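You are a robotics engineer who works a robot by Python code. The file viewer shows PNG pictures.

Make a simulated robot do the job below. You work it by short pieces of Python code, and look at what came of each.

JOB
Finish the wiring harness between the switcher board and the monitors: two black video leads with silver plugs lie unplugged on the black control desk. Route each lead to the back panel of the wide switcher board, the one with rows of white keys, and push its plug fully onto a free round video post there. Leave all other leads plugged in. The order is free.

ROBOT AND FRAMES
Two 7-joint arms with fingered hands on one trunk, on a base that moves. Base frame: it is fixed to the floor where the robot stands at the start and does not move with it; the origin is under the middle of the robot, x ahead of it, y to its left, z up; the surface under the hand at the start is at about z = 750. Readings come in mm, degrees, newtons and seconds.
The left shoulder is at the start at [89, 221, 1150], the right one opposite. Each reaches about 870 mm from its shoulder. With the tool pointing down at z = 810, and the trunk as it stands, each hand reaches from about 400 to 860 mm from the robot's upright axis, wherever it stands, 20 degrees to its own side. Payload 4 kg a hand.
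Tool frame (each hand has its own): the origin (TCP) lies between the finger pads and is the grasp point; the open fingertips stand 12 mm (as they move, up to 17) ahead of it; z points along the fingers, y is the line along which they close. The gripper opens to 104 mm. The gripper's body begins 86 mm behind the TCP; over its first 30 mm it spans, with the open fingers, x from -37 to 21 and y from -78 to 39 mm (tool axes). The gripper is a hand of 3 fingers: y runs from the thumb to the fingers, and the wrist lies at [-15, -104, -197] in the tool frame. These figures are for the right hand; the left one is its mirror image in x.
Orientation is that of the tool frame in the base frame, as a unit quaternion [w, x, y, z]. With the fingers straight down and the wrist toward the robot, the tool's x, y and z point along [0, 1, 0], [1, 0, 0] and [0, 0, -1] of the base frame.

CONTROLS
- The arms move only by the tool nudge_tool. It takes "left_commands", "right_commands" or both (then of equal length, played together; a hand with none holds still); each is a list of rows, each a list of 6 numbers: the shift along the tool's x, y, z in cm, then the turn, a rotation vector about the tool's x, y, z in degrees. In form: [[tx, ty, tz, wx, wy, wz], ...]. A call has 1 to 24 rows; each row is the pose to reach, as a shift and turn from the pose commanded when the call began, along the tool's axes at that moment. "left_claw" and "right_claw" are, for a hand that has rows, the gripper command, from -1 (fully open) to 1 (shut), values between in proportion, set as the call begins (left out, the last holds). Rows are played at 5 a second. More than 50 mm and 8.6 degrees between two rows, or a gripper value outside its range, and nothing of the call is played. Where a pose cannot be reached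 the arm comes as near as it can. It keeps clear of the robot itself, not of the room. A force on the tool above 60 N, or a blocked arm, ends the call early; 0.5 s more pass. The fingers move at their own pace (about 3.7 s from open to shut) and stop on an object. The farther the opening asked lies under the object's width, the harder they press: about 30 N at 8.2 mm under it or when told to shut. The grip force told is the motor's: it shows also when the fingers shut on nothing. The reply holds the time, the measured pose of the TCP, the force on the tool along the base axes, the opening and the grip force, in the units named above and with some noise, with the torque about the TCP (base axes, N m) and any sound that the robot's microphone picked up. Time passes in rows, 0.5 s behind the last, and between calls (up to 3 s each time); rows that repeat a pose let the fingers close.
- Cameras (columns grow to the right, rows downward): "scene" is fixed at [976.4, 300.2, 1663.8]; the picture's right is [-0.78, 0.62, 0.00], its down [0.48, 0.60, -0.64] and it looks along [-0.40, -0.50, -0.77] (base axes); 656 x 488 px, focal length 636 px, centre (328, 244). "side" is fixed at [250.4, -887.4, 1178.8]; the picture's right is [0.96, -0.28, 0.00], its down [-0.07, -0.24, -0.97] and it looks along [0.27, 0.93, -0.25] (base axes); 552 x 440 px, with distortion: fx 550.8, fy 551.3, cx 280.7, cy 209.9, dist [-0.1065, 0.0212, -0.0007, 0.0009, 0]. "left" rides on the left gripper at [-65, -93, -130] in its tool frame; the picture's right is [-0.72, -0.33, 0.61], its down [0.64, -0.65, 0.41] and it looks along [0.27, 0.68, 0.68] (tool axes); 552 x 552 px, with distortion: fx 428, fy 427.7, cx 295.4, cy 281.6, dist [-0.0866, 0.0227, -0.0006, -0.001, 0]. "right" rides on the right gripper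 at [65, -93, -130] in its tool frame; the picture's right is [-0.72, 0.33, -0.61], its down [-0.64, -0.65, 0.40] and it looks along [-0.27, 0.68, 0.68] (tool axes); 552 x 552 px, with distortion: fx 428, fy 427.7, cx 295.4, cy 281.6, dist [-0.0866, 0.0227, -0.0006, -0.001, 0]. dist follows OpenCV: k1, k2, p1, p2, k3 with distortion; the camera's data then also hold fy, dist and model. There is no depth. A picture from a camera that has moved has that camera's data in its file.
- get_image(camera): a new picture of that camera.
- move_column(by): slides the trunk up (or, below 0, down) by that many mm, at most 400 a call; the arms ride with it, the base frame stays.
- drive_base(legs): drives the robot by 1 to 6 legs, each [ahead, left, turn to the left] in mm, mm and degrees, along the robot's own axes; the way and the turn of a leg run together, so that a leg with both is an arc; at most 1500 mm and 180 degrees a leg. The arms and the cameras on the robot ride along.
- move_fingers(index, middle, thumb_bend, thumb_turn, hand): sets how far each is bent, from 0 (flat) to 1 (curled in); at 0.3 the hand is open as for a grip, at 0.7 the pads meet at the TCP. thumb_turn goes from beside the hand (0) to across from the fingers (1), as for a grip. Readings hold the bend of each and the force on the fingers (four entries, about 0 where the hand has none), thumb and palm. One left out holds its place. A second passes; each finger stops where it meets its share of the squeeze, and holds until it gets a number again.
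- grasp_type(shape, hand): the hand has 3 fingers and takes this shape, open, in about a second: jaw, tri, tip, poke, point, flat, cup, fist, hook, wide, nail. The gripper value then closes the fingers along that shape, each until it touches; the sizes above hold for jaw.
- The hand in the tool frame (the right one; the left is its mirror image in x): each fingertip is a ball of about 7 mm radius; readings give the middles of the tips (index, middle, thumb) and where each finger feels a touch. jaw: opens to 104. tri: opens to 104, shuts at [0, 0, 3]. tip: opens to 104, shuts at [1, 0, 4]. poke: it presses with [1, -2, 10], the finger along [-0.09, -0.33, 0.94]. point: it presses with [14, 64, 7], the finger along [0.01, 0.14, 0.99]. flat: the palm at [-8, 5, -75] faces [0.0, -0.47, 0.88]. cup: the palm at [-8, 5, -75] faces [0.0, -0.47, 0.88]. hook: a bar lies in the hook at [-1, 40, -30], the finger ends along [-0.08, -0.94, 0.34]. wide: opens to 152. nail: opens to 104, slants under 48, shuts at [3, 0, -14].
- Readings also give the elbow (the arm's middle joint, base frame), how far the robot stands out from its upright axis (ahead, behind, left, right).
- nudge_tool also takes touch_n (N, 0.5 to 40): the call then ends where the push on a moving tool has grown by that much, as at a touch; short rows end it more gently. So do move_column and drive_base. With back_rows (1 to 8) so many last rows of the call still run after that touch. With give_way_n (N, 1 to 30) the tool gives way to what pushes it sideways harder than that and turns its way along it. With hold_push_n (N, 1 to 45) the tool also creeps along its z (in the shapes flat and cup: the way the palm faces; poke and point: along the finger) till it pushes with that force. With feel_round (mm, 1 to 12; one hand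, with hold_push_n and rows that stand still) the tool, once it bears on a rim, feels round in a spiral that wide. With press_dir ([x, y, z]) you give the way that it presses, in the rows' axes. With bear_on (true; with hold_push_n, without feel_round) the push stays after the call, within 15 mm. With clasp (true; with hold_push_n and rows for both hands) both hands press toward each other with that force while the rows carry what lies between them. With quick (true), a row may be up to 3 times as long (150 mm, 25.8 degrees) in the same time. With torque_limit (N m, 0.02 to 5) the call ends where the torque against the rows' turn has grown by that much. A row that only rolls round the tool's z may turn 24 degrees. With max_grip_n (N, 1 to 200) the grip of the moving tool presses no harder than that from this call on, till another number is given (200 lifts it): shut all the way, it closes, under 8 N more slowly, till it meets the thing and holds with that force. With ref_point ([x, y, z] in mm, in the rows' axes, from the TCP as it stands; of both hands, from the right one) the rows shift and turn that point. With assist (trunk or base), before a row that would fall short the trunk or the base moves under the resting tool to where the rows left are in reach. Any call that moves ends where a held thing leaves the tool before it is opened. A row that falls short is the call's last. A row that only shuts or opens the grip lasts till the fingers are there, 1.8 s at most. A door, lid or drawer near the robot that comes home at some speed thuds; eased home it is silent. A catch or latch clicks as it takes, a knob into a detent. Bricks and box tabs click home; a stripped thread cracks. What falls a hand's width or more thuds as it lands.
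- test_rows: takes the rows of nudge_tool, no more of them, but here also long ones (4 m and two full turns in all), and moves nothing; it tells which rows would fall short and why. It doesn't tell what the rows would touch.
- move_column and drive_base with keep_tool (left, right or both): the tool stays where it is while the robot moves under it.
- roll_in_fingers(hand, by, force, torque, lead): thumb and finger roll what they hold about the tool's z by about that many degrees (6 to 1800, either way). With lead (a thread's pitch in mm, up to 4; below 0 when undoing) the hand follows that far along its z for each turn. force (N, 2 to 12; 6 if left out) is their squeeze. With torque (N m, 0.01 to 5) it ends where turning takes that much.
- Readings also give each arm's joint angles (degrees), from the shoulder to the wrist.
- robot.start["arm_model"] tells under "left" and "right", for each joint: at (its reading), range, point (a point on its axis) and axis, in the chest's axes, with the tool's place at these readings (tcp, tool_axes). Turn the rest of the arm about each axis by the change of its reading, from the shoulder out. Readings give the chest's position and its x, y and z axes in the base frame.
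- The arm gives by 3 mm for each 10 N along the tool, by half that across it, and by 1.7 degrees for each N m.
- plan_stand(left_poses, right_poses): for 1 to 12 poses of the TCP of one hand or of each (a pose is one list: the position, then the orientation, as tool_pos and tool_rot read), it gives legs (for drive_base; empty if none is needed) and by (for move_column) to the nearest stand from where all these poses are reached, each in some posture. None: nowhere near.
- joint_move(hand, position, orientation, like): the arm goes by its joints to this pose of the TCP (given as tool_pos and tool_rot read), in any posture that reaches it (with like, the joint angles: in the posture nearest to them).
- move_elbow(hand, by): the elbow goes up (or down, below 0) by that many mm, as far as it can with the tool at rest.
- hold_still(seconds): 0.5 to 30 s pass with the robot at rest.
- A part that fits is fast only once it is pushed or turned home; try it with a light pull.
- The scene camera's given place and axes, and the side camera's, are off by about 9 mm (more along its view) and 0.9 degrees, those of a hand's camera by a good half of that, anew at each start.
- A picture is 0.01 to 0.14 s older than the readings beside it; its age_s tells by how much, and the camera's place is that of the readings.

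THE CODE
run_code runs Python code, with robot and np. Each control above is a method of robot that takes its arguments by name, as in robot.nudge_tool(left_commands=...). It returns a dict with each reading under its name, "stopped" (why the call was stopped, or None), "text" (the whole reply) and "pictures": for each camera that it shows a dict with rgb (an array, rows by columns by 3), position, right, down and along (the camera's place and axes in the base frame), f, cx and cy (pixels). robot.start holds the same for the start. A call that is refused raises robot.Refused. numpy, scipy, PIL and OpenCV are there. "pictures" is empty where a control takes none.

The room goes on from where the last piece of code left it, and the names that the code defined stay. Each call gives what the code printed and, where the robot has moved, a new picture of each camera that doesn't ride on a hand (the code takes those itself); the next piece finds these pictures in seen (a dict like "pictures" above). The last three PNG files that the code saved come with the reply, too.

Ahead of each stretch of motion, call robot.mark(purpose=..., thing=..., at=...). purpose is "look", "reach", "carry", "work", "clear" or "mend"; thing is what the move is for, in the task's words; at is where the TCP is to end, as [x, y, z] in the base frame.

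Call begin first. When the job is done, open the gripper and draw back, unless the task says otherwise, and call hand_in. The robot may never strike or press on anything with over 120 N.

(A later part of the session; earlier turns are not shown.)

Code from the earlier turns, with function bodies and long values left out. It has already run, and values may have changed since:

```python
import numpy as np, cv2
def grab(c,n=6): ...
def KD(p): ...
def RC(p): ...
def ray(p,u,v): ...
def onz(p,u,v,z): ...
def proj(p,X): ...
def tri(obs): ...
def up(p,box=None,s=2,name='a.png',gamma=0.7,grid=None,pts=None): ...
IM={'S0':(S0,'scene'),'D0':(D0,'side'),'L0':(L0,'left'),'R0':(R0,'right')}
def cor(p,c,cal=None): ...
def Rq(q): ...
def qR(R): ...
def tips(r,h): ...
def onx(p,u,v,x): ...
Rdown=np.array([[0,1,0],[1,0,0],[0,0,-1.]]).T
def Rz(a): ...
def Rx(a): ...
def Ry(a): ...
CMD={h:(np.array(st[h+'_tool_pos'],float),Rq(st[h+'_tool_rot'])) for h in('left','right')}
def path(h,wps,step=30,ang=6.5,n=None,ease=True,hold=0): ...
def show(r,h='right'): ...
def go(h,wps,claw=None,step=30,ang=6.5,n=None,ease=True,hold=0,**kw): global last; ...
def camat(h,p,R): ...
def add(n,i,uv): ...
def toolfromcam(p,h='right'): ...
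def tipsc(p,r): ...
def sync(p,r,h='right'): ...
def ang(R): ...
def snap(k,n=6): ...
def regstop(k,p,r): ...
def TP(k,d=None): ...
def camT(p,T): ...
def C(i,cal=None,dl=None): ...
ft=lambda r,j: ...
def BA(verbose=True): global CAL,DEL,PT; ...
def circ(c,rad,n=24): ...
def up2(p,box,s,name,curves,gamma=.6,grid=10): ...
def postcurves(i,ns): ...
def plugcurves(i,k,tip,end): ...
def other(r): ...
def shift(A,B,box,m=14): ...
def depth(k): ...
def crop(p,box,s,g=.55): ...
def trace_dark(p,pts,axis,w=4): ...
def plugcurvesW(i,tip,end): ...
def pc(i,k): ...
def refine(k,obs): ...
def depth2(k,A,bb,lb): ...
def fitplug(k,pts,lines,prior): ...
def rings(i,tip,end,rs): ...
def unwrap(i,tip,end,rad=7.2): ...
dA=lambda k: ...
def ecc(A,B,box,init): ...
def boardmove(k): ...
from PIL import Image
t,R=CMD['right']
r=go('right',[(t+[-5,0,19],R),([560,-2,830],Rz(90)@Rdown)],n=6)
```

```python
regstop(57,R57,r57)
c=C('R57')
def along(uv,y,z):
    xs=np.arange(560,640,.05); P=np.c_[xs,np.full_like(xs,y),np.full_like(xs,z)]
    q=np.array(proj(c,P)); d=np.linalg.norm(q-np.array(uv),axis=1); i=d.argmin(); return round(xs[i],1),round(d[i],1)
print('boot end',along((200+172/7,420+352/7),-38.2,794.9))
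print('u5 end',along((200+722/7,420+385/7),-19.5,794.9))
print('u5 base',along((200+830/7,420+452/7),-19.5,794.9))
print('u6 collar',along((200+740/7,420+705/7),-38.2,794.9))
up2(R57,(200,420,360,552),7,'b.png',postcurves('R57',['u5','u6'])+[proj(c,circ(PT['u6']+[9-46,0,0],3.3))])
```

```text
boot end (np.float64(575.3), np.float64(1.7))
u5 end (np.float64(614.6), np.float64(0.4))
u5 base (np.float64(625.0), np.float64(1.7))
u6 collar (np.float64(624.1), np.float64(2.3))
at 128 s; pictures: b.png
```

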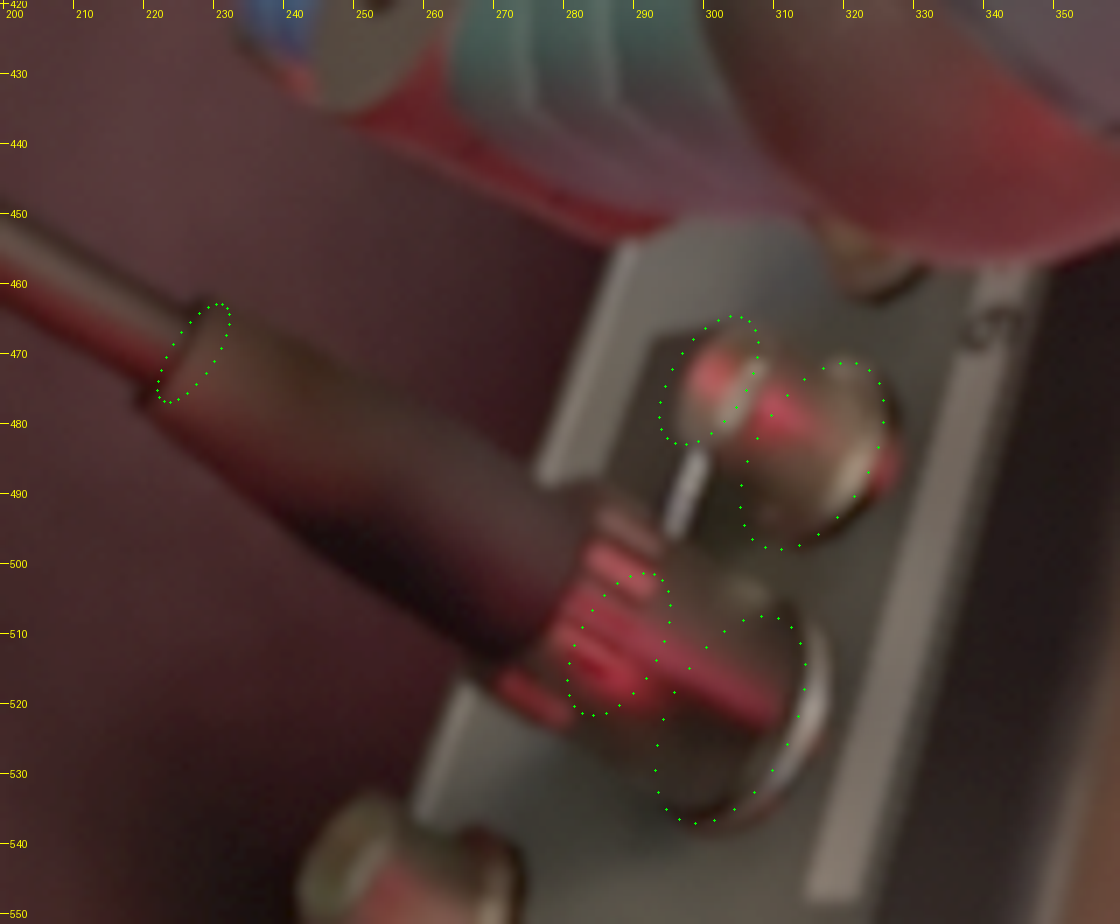

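```python
for k in range(30,58):
    rr=globals().get('r%d'%k)
    if rr is not None: print(k,rr['time_s'],rr['right_tool_pos'],rr['right_opening'],rr.get('heard'))
```

```text
30 58.2 [562.4, -99.2, 804.9] 33.4 None
31 59.9 [584.2, -128.2, 773.5] 33.4 None
32 64.1 [562.8, -148.7, 774.3] 2.4 None
33 66.7 [579.3, -146.6, 770.3] 1.8 None
34 68.0 [574.2, -147.7, 773.7] 0.0 None
35 70.4 [575.5, -148.1, 761.7] 35.6 None
36 74.3 [546.6, -148.2, 775.1] 0.0 None
37 77.4 [563.2, -155.4, 763.5] 24.5 None
38 80.1 [562.7, -154.5, 762.5] 0.2 None
39 84.2 [549.4, -146.8, 772.8] 0.1 None
40 85.3 [569.9, -146.8, 775.2] 0.1 None
41 87.3 [580.2, -148.2, 775.4] 0.1 None
42 89.6 [584.4, -145.5, 774.4] 0.1 None
43 91.7 [582.7, -147.7, 775.0] 0.1 None
44 94.7 [563.9, -121.8, 805.2] 34.0 None
45 96.5 [583.1, -147.5, 775.2] 34.0 None
46 99.0 [581.9, -148.7, 775.0] 4.4 None
47 101.4 [593.5, -147.5, 775.0] 1.5 snap
48 103.4 [591.1, -147.7, 773.9] 1.4 None
49 106.7 [561.8, -115.5, 805.0] 34.0 None
50 108.6 [470.1, -36.7, 783.6] 34.0 None
51 112.5 [470.1, -36.7, 761.5] 3.3 None
52 115.3 [553.5, -36.5, 800.8] 3.3 None
53 117.9 [582.4, -35.9, 800.8] 3.3 None
54 120.4 [599.0, -34.0, 804.4] 2.6 snap
55 121.7 [589.6, -36.1, 799.1] 20.2 None
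56 125.0 [584.9, -36.9, 802.2] 3.0 None
57 127.6 [561.2, -1.4, 830.7] 33.2 None
at 128 s; pictures: none, as the robot has not moved
```

```python
ims=[]
for k in (44,49,57):
    up(IM['R%d'%k][0],(210,420,340,552),5,'t.png',0.5,grid=20); ims.append(Image.open('t.png').copy())
W=Image.new('RGB',(sum(i.width for i in ims),ims[0].height)); x=0
for i in ims: W.paste(i,(x,0)); x+=i.width
W.save('t.png')
```

```text
at 128 s; pictures: t.png
```

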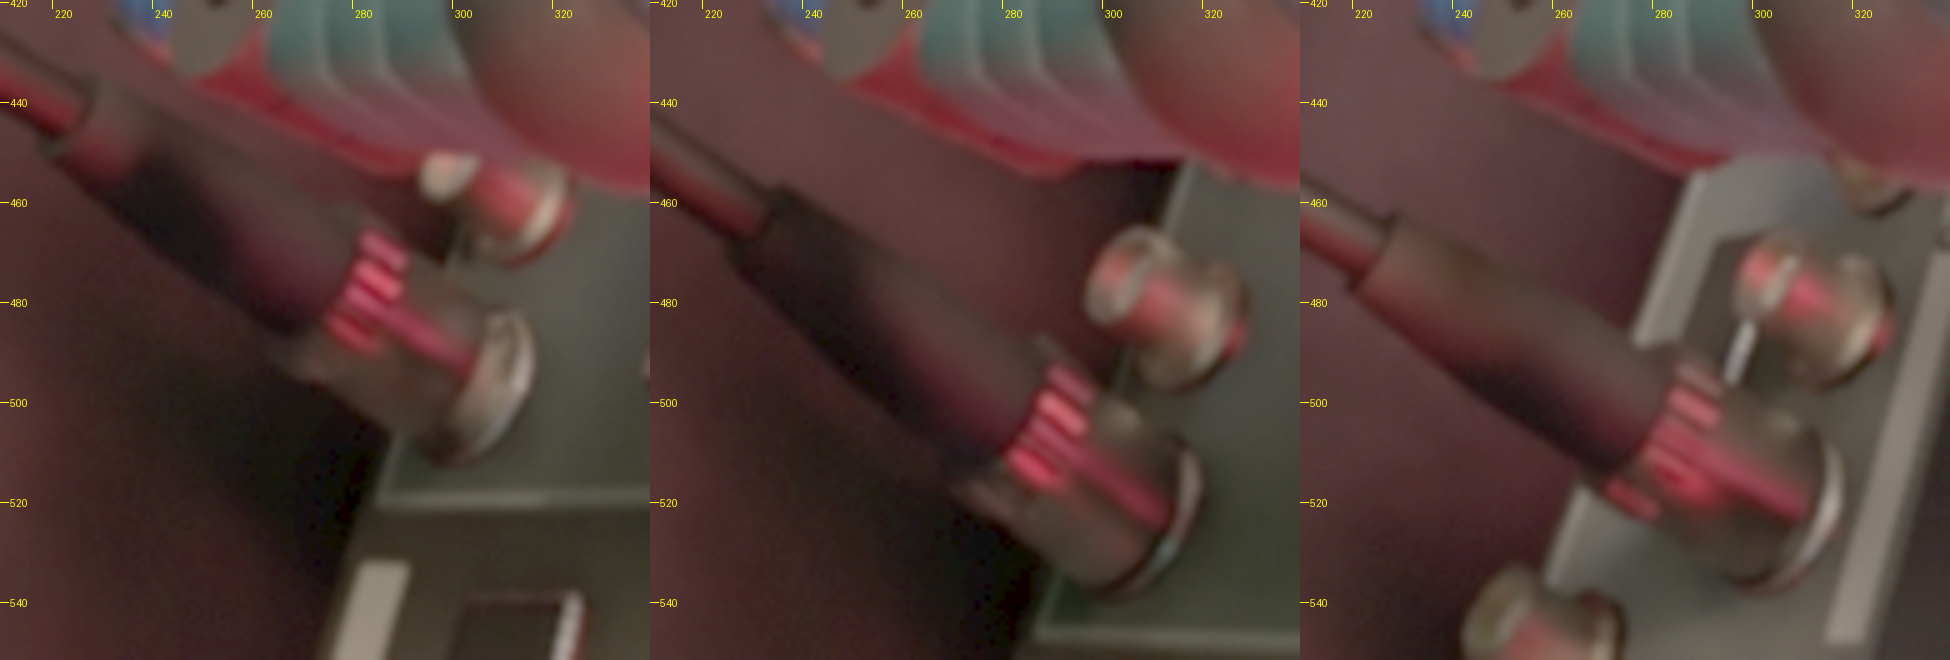

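```python
for a,pos in ((90,[500,-150,930]),(60,[500,-190,920]),(45,[490,-190,910]),(45,[490,-220,920]),(30,[480,-190,920]),(0,[470,-170,900])):
    cc=cor(camT(IM['R57'][0],(np.array(pos,float),Rz(a)@Rdown)),'right',None)
    print(a,pos,np.round(proj(cc,np.array([PT['l6'],PT['u6']]))).tolist())
for k in range(0,6):
    if 'R%d'%k in IM: print(k, globals().get('r%d'%k,{}).get('right_opening'))
up(IM['R0'][0] if 'R0' in IM else robot.start['pictures']['right'],None,1.5,'a.png',0.6,grid=50)
```

```text
90 [500, -150, 930] [[261.0, 510.0], [324.0, 381.0]]
60 [500, -190, 920] [[279.0, 384.0], [287.0, 256.0]]
45 [490, -190, 910] [[280.0, 346.0], [262.0, 215.0]]
45 [490, -220, 920] [[264.0, 317.0], [248.0, 193.0]]
30 [480, -190, 920] [[260.0, 314.0], [217.0, 188.0]]
0 [470, -170, 900] [[232.0, 259.0], [134.0, 143.0]]
0 None
1 46.6
2 36.0
3 36.1
4 1.0
5 1.0
at 128 s; pictures: a.png
```

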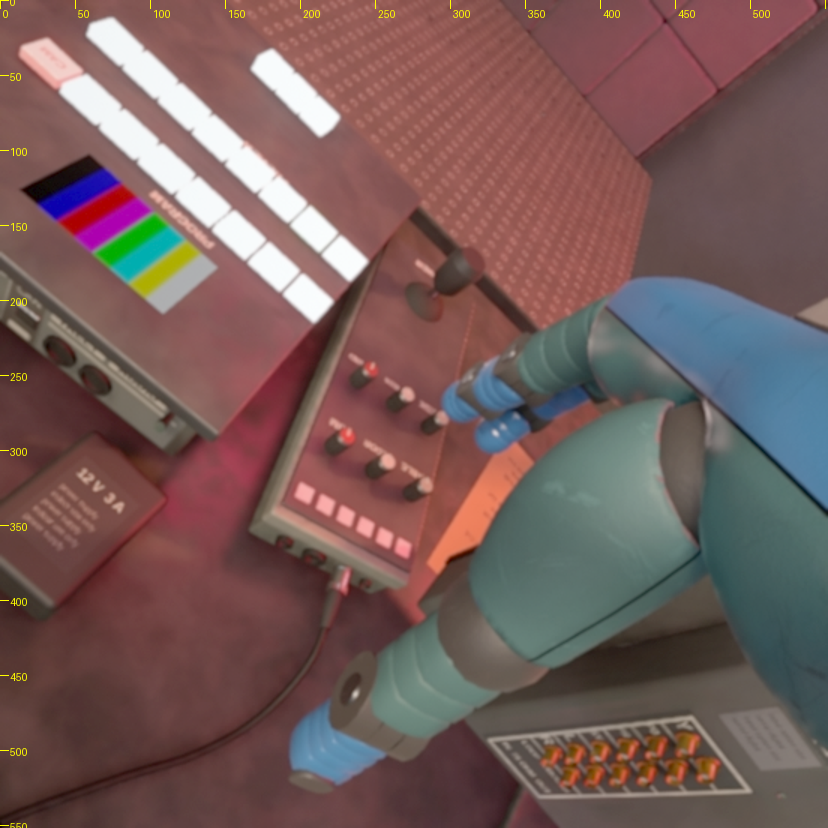

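```python
wps=[([535,-60,880],Rz(76)@Rdown),([490,-190,915],Rz(45)@Rdown)]
tr=robot.test_rows(right_commands=path('right',wps))
print(tr['text'] if isinstance(tr,dict) else tr)
```

```text
every row is in reach
right fingertips at the last pose, as now bent (base frame): [[504.0, -169.0, 911.0], [516.0, -181.0, 911.0], [474.0, -208.0, 912.0]]
at 128 s; pictures: scene, side
```

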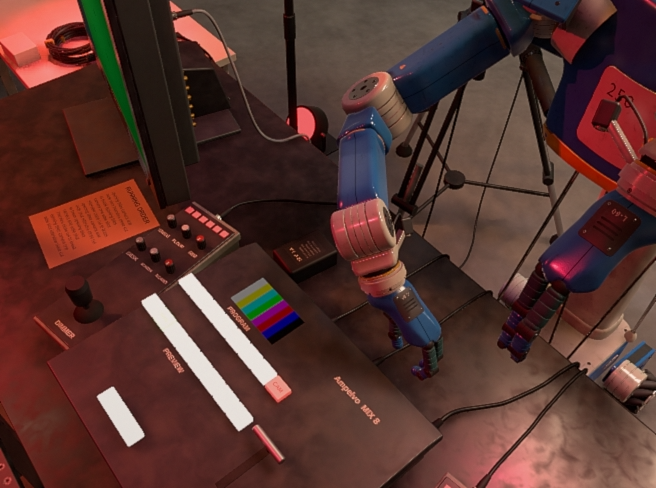

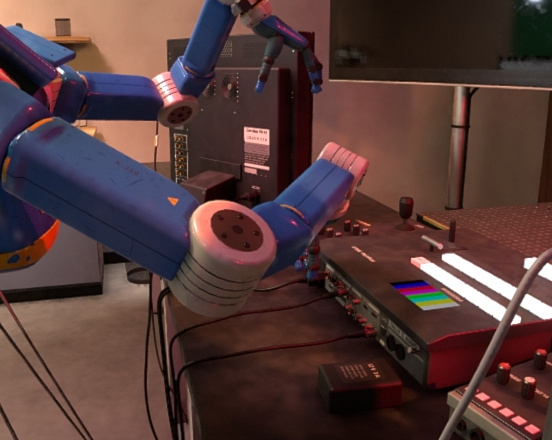

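```python
robot.mark(purpose='clear',thing='switcher board and video leads',at=[490,-190,915])
r=go('right',wps,claw=-1)
other(r)
snap(58,8)
up(R58,None,2,'a.png',0.6,grid=50)
up(R58,(170,160,330,400),5,'b.png',0.55,grid=20)
L58=grab('left',4); up(L58,None,2,'c.png',0.6)
```

```text
stopped: None t 130.2
  tool_pos [490.9, -189.8, 915.4]
  tool_rot [0.0, 0.38, 0.925, 0.0]
  force [-1.2, -0.3, 0.1]
  ft_torque [0.01, 0.01, -0.02]
  opening 104.0
  grip_force 0.0
  finger forces [0.1, 0.0, 0.1, 0.0, 0.0, 0.0]
  fingertips [[6.0, 57.7, 3.1], [-11.3, 58.9, 4.1], [0.4, -60.4, 1.4]]
  joint angles [28.1, 65.0, -22.7, 124.7, 72.2, -69.3, 6.0]
  elbow [207.4, -500.7, 1034.4]
 * right joints allow a turn about the tool's z of [140.0, -190.0]
['time_s: 130.2']
tool from cam [ 490.61 -192.    914.8 ] [45.6   0.    0.02] read [490.9, -189.8, 915.4] [45.33  0.   -0.  ]
at 130 s; pictures: scene, side, a.png, b.png, c.png
```

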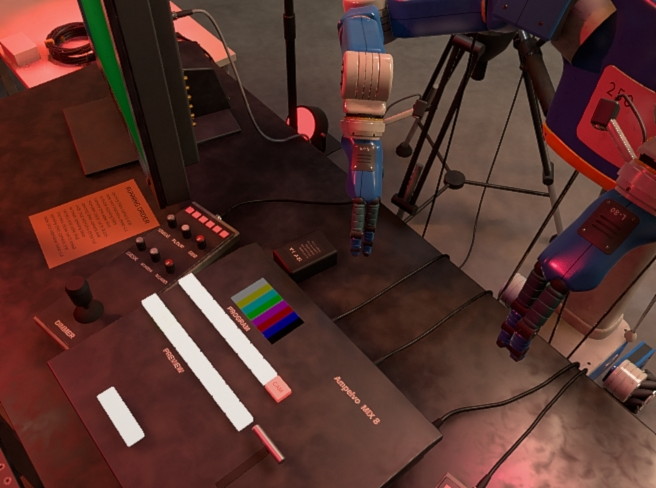

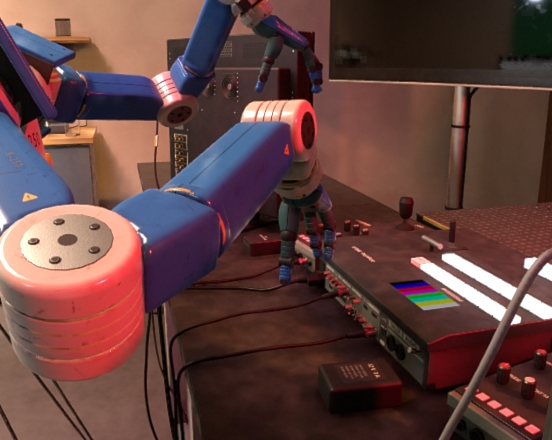

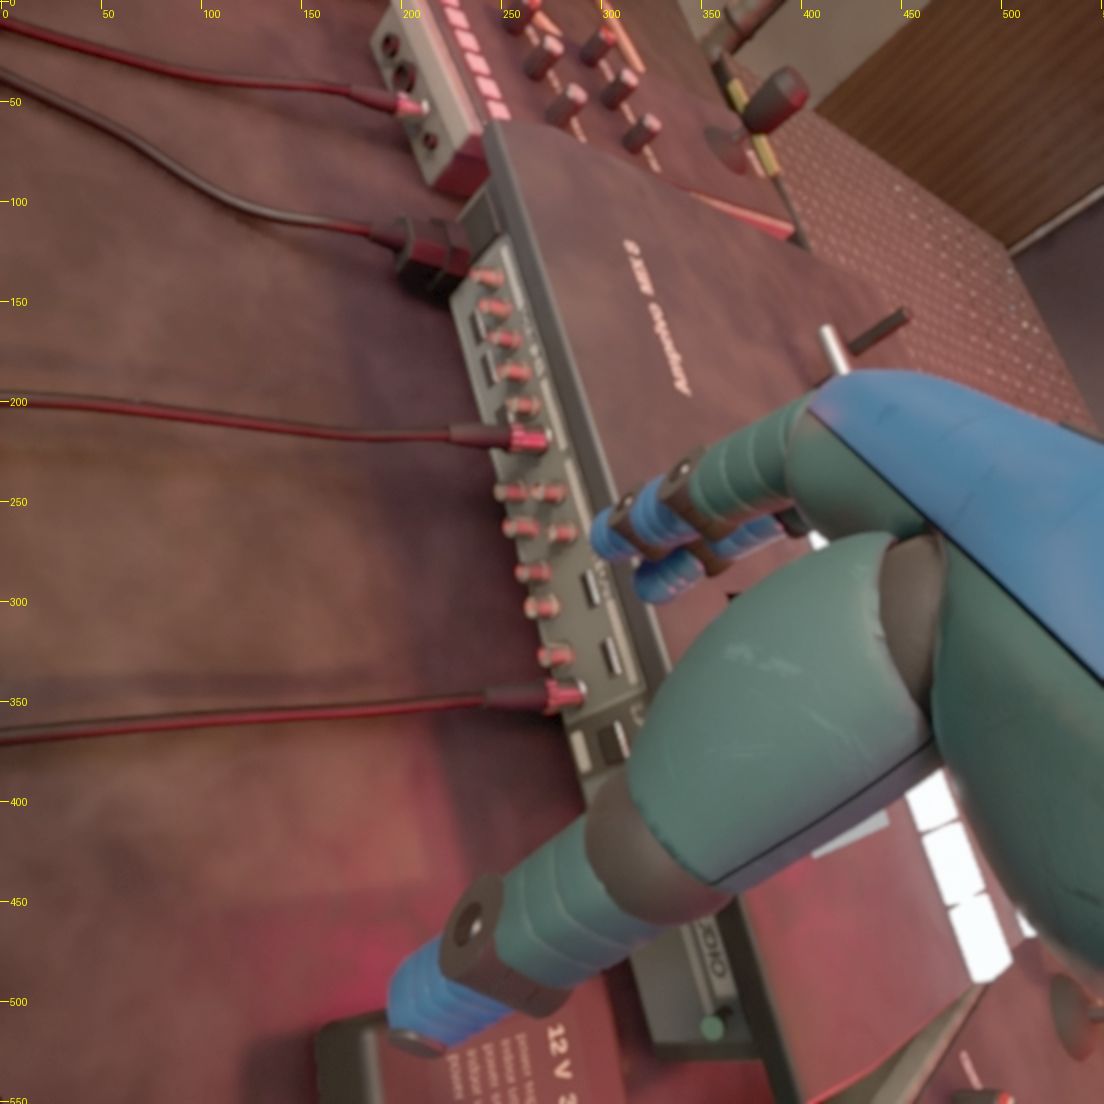

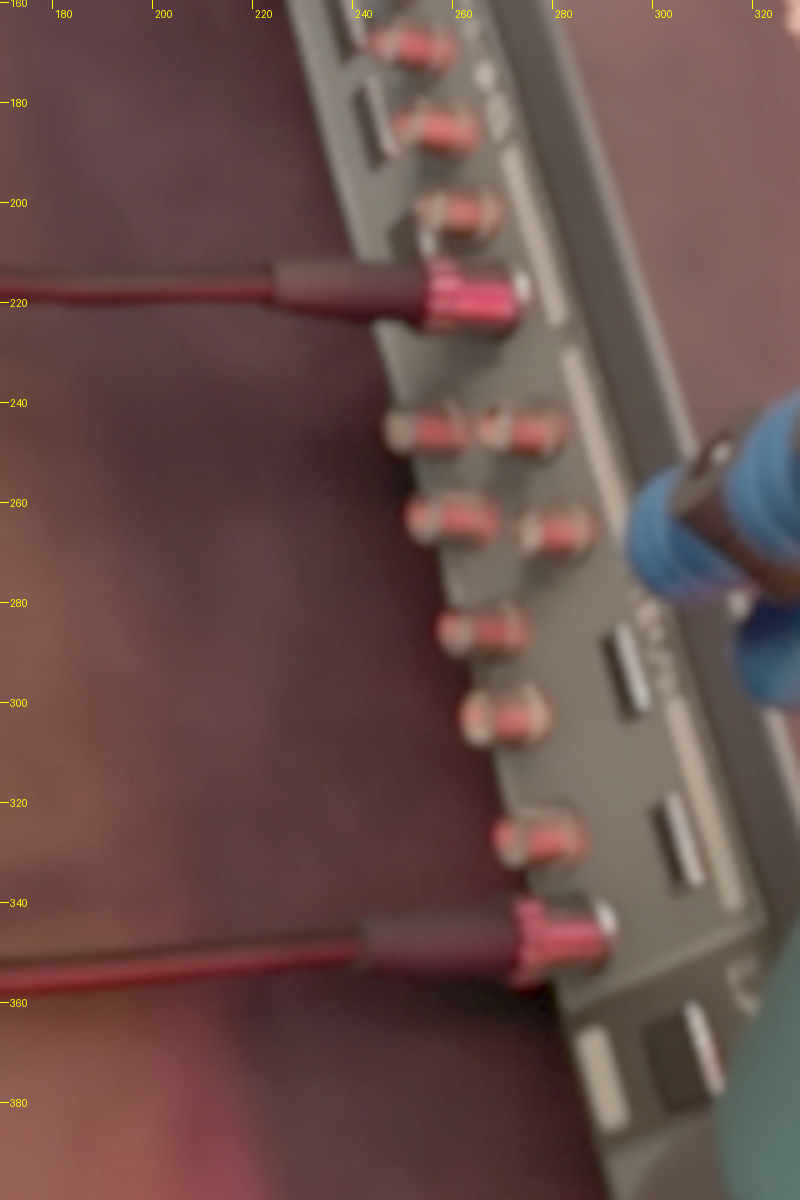

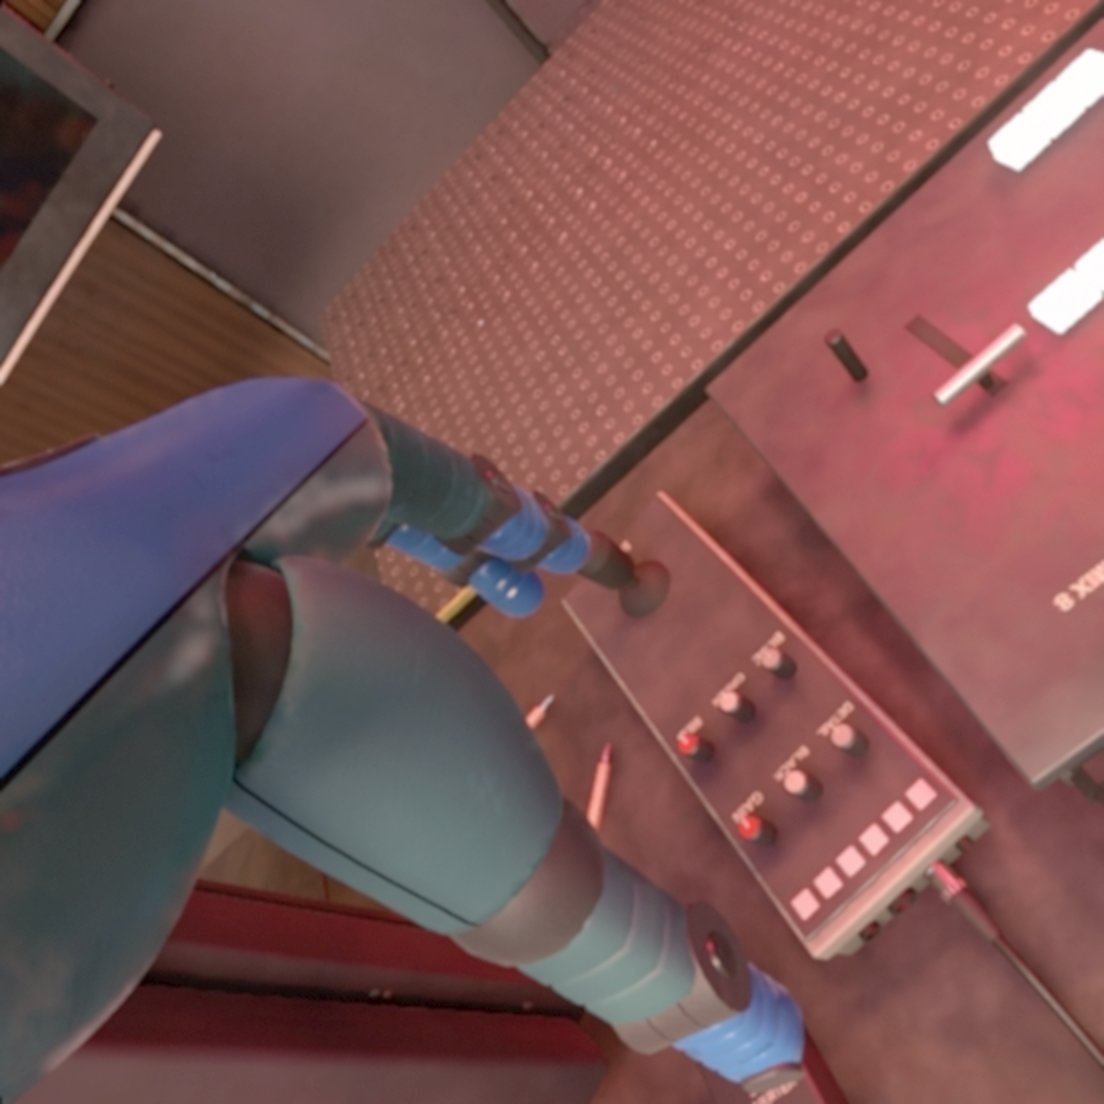

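```python
a=robot.start['pictures']['scene']; up(a,None,1.4,'t.png',0.65); i0=Image.open('t.png').copy(); up(S58,None,1.4,'t.png',0.65); i1=Image.open('t.png').copy()
W=Image.new('RGB',(i0.width*2,i0.height)); W.paste(i0,(0,0)); W.paste(i1,(i0.width,0)); W.save('t.png')
boardmove(58)
```

```text
board [ 4.14 -1.21  0.3 ] [ 0.08 -0.1  -0.02  0.03  0.02  0.07 -0.03 -0.03 -0.   -0.02  0.12 -0.04
 -0.09  0.03]
at 130 s; pictures: t.png
```

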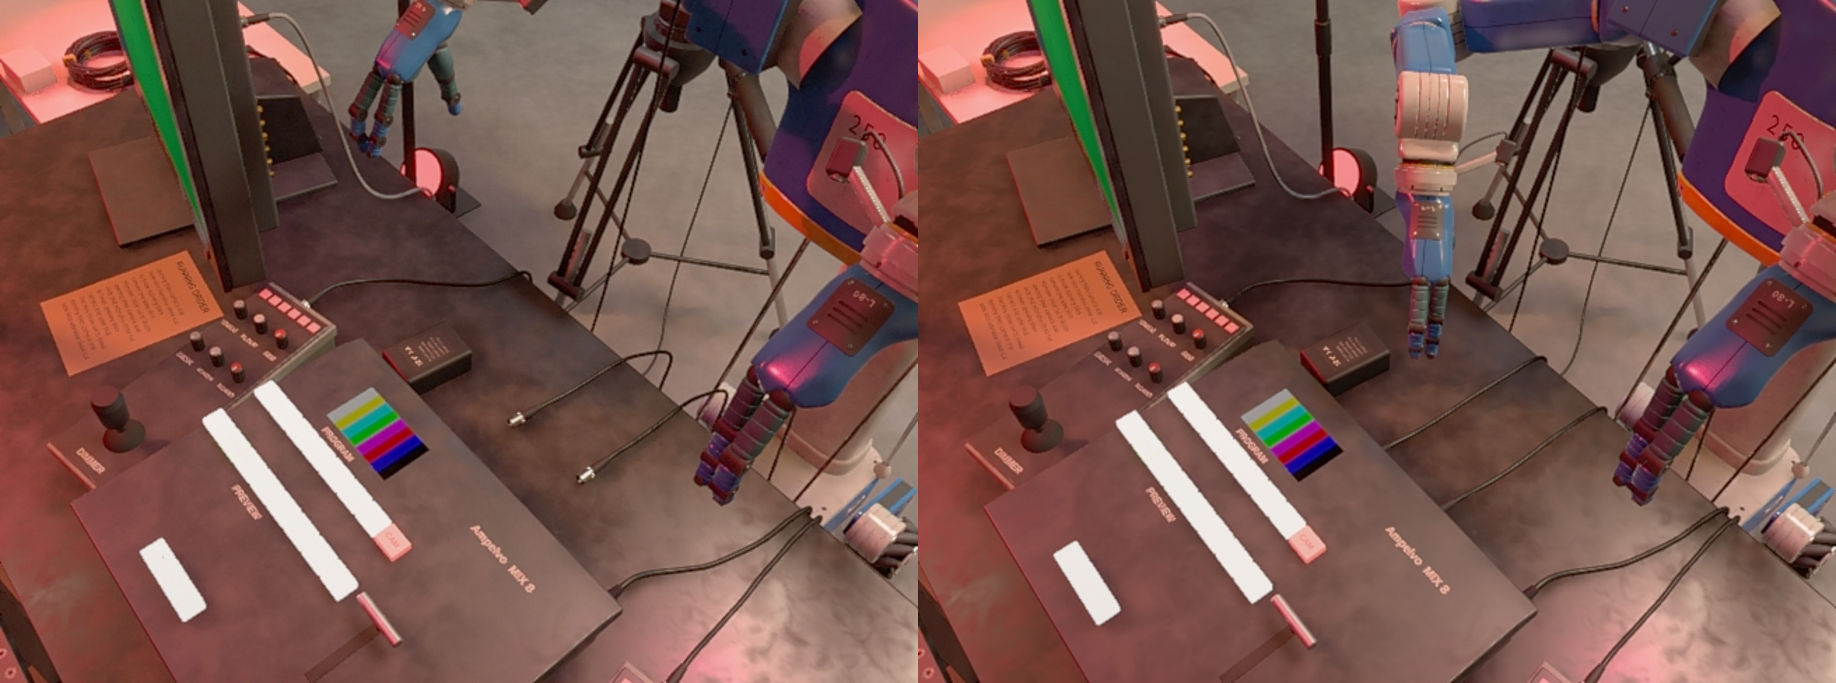

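Request:
hand_in()

```text
Handed in.
```

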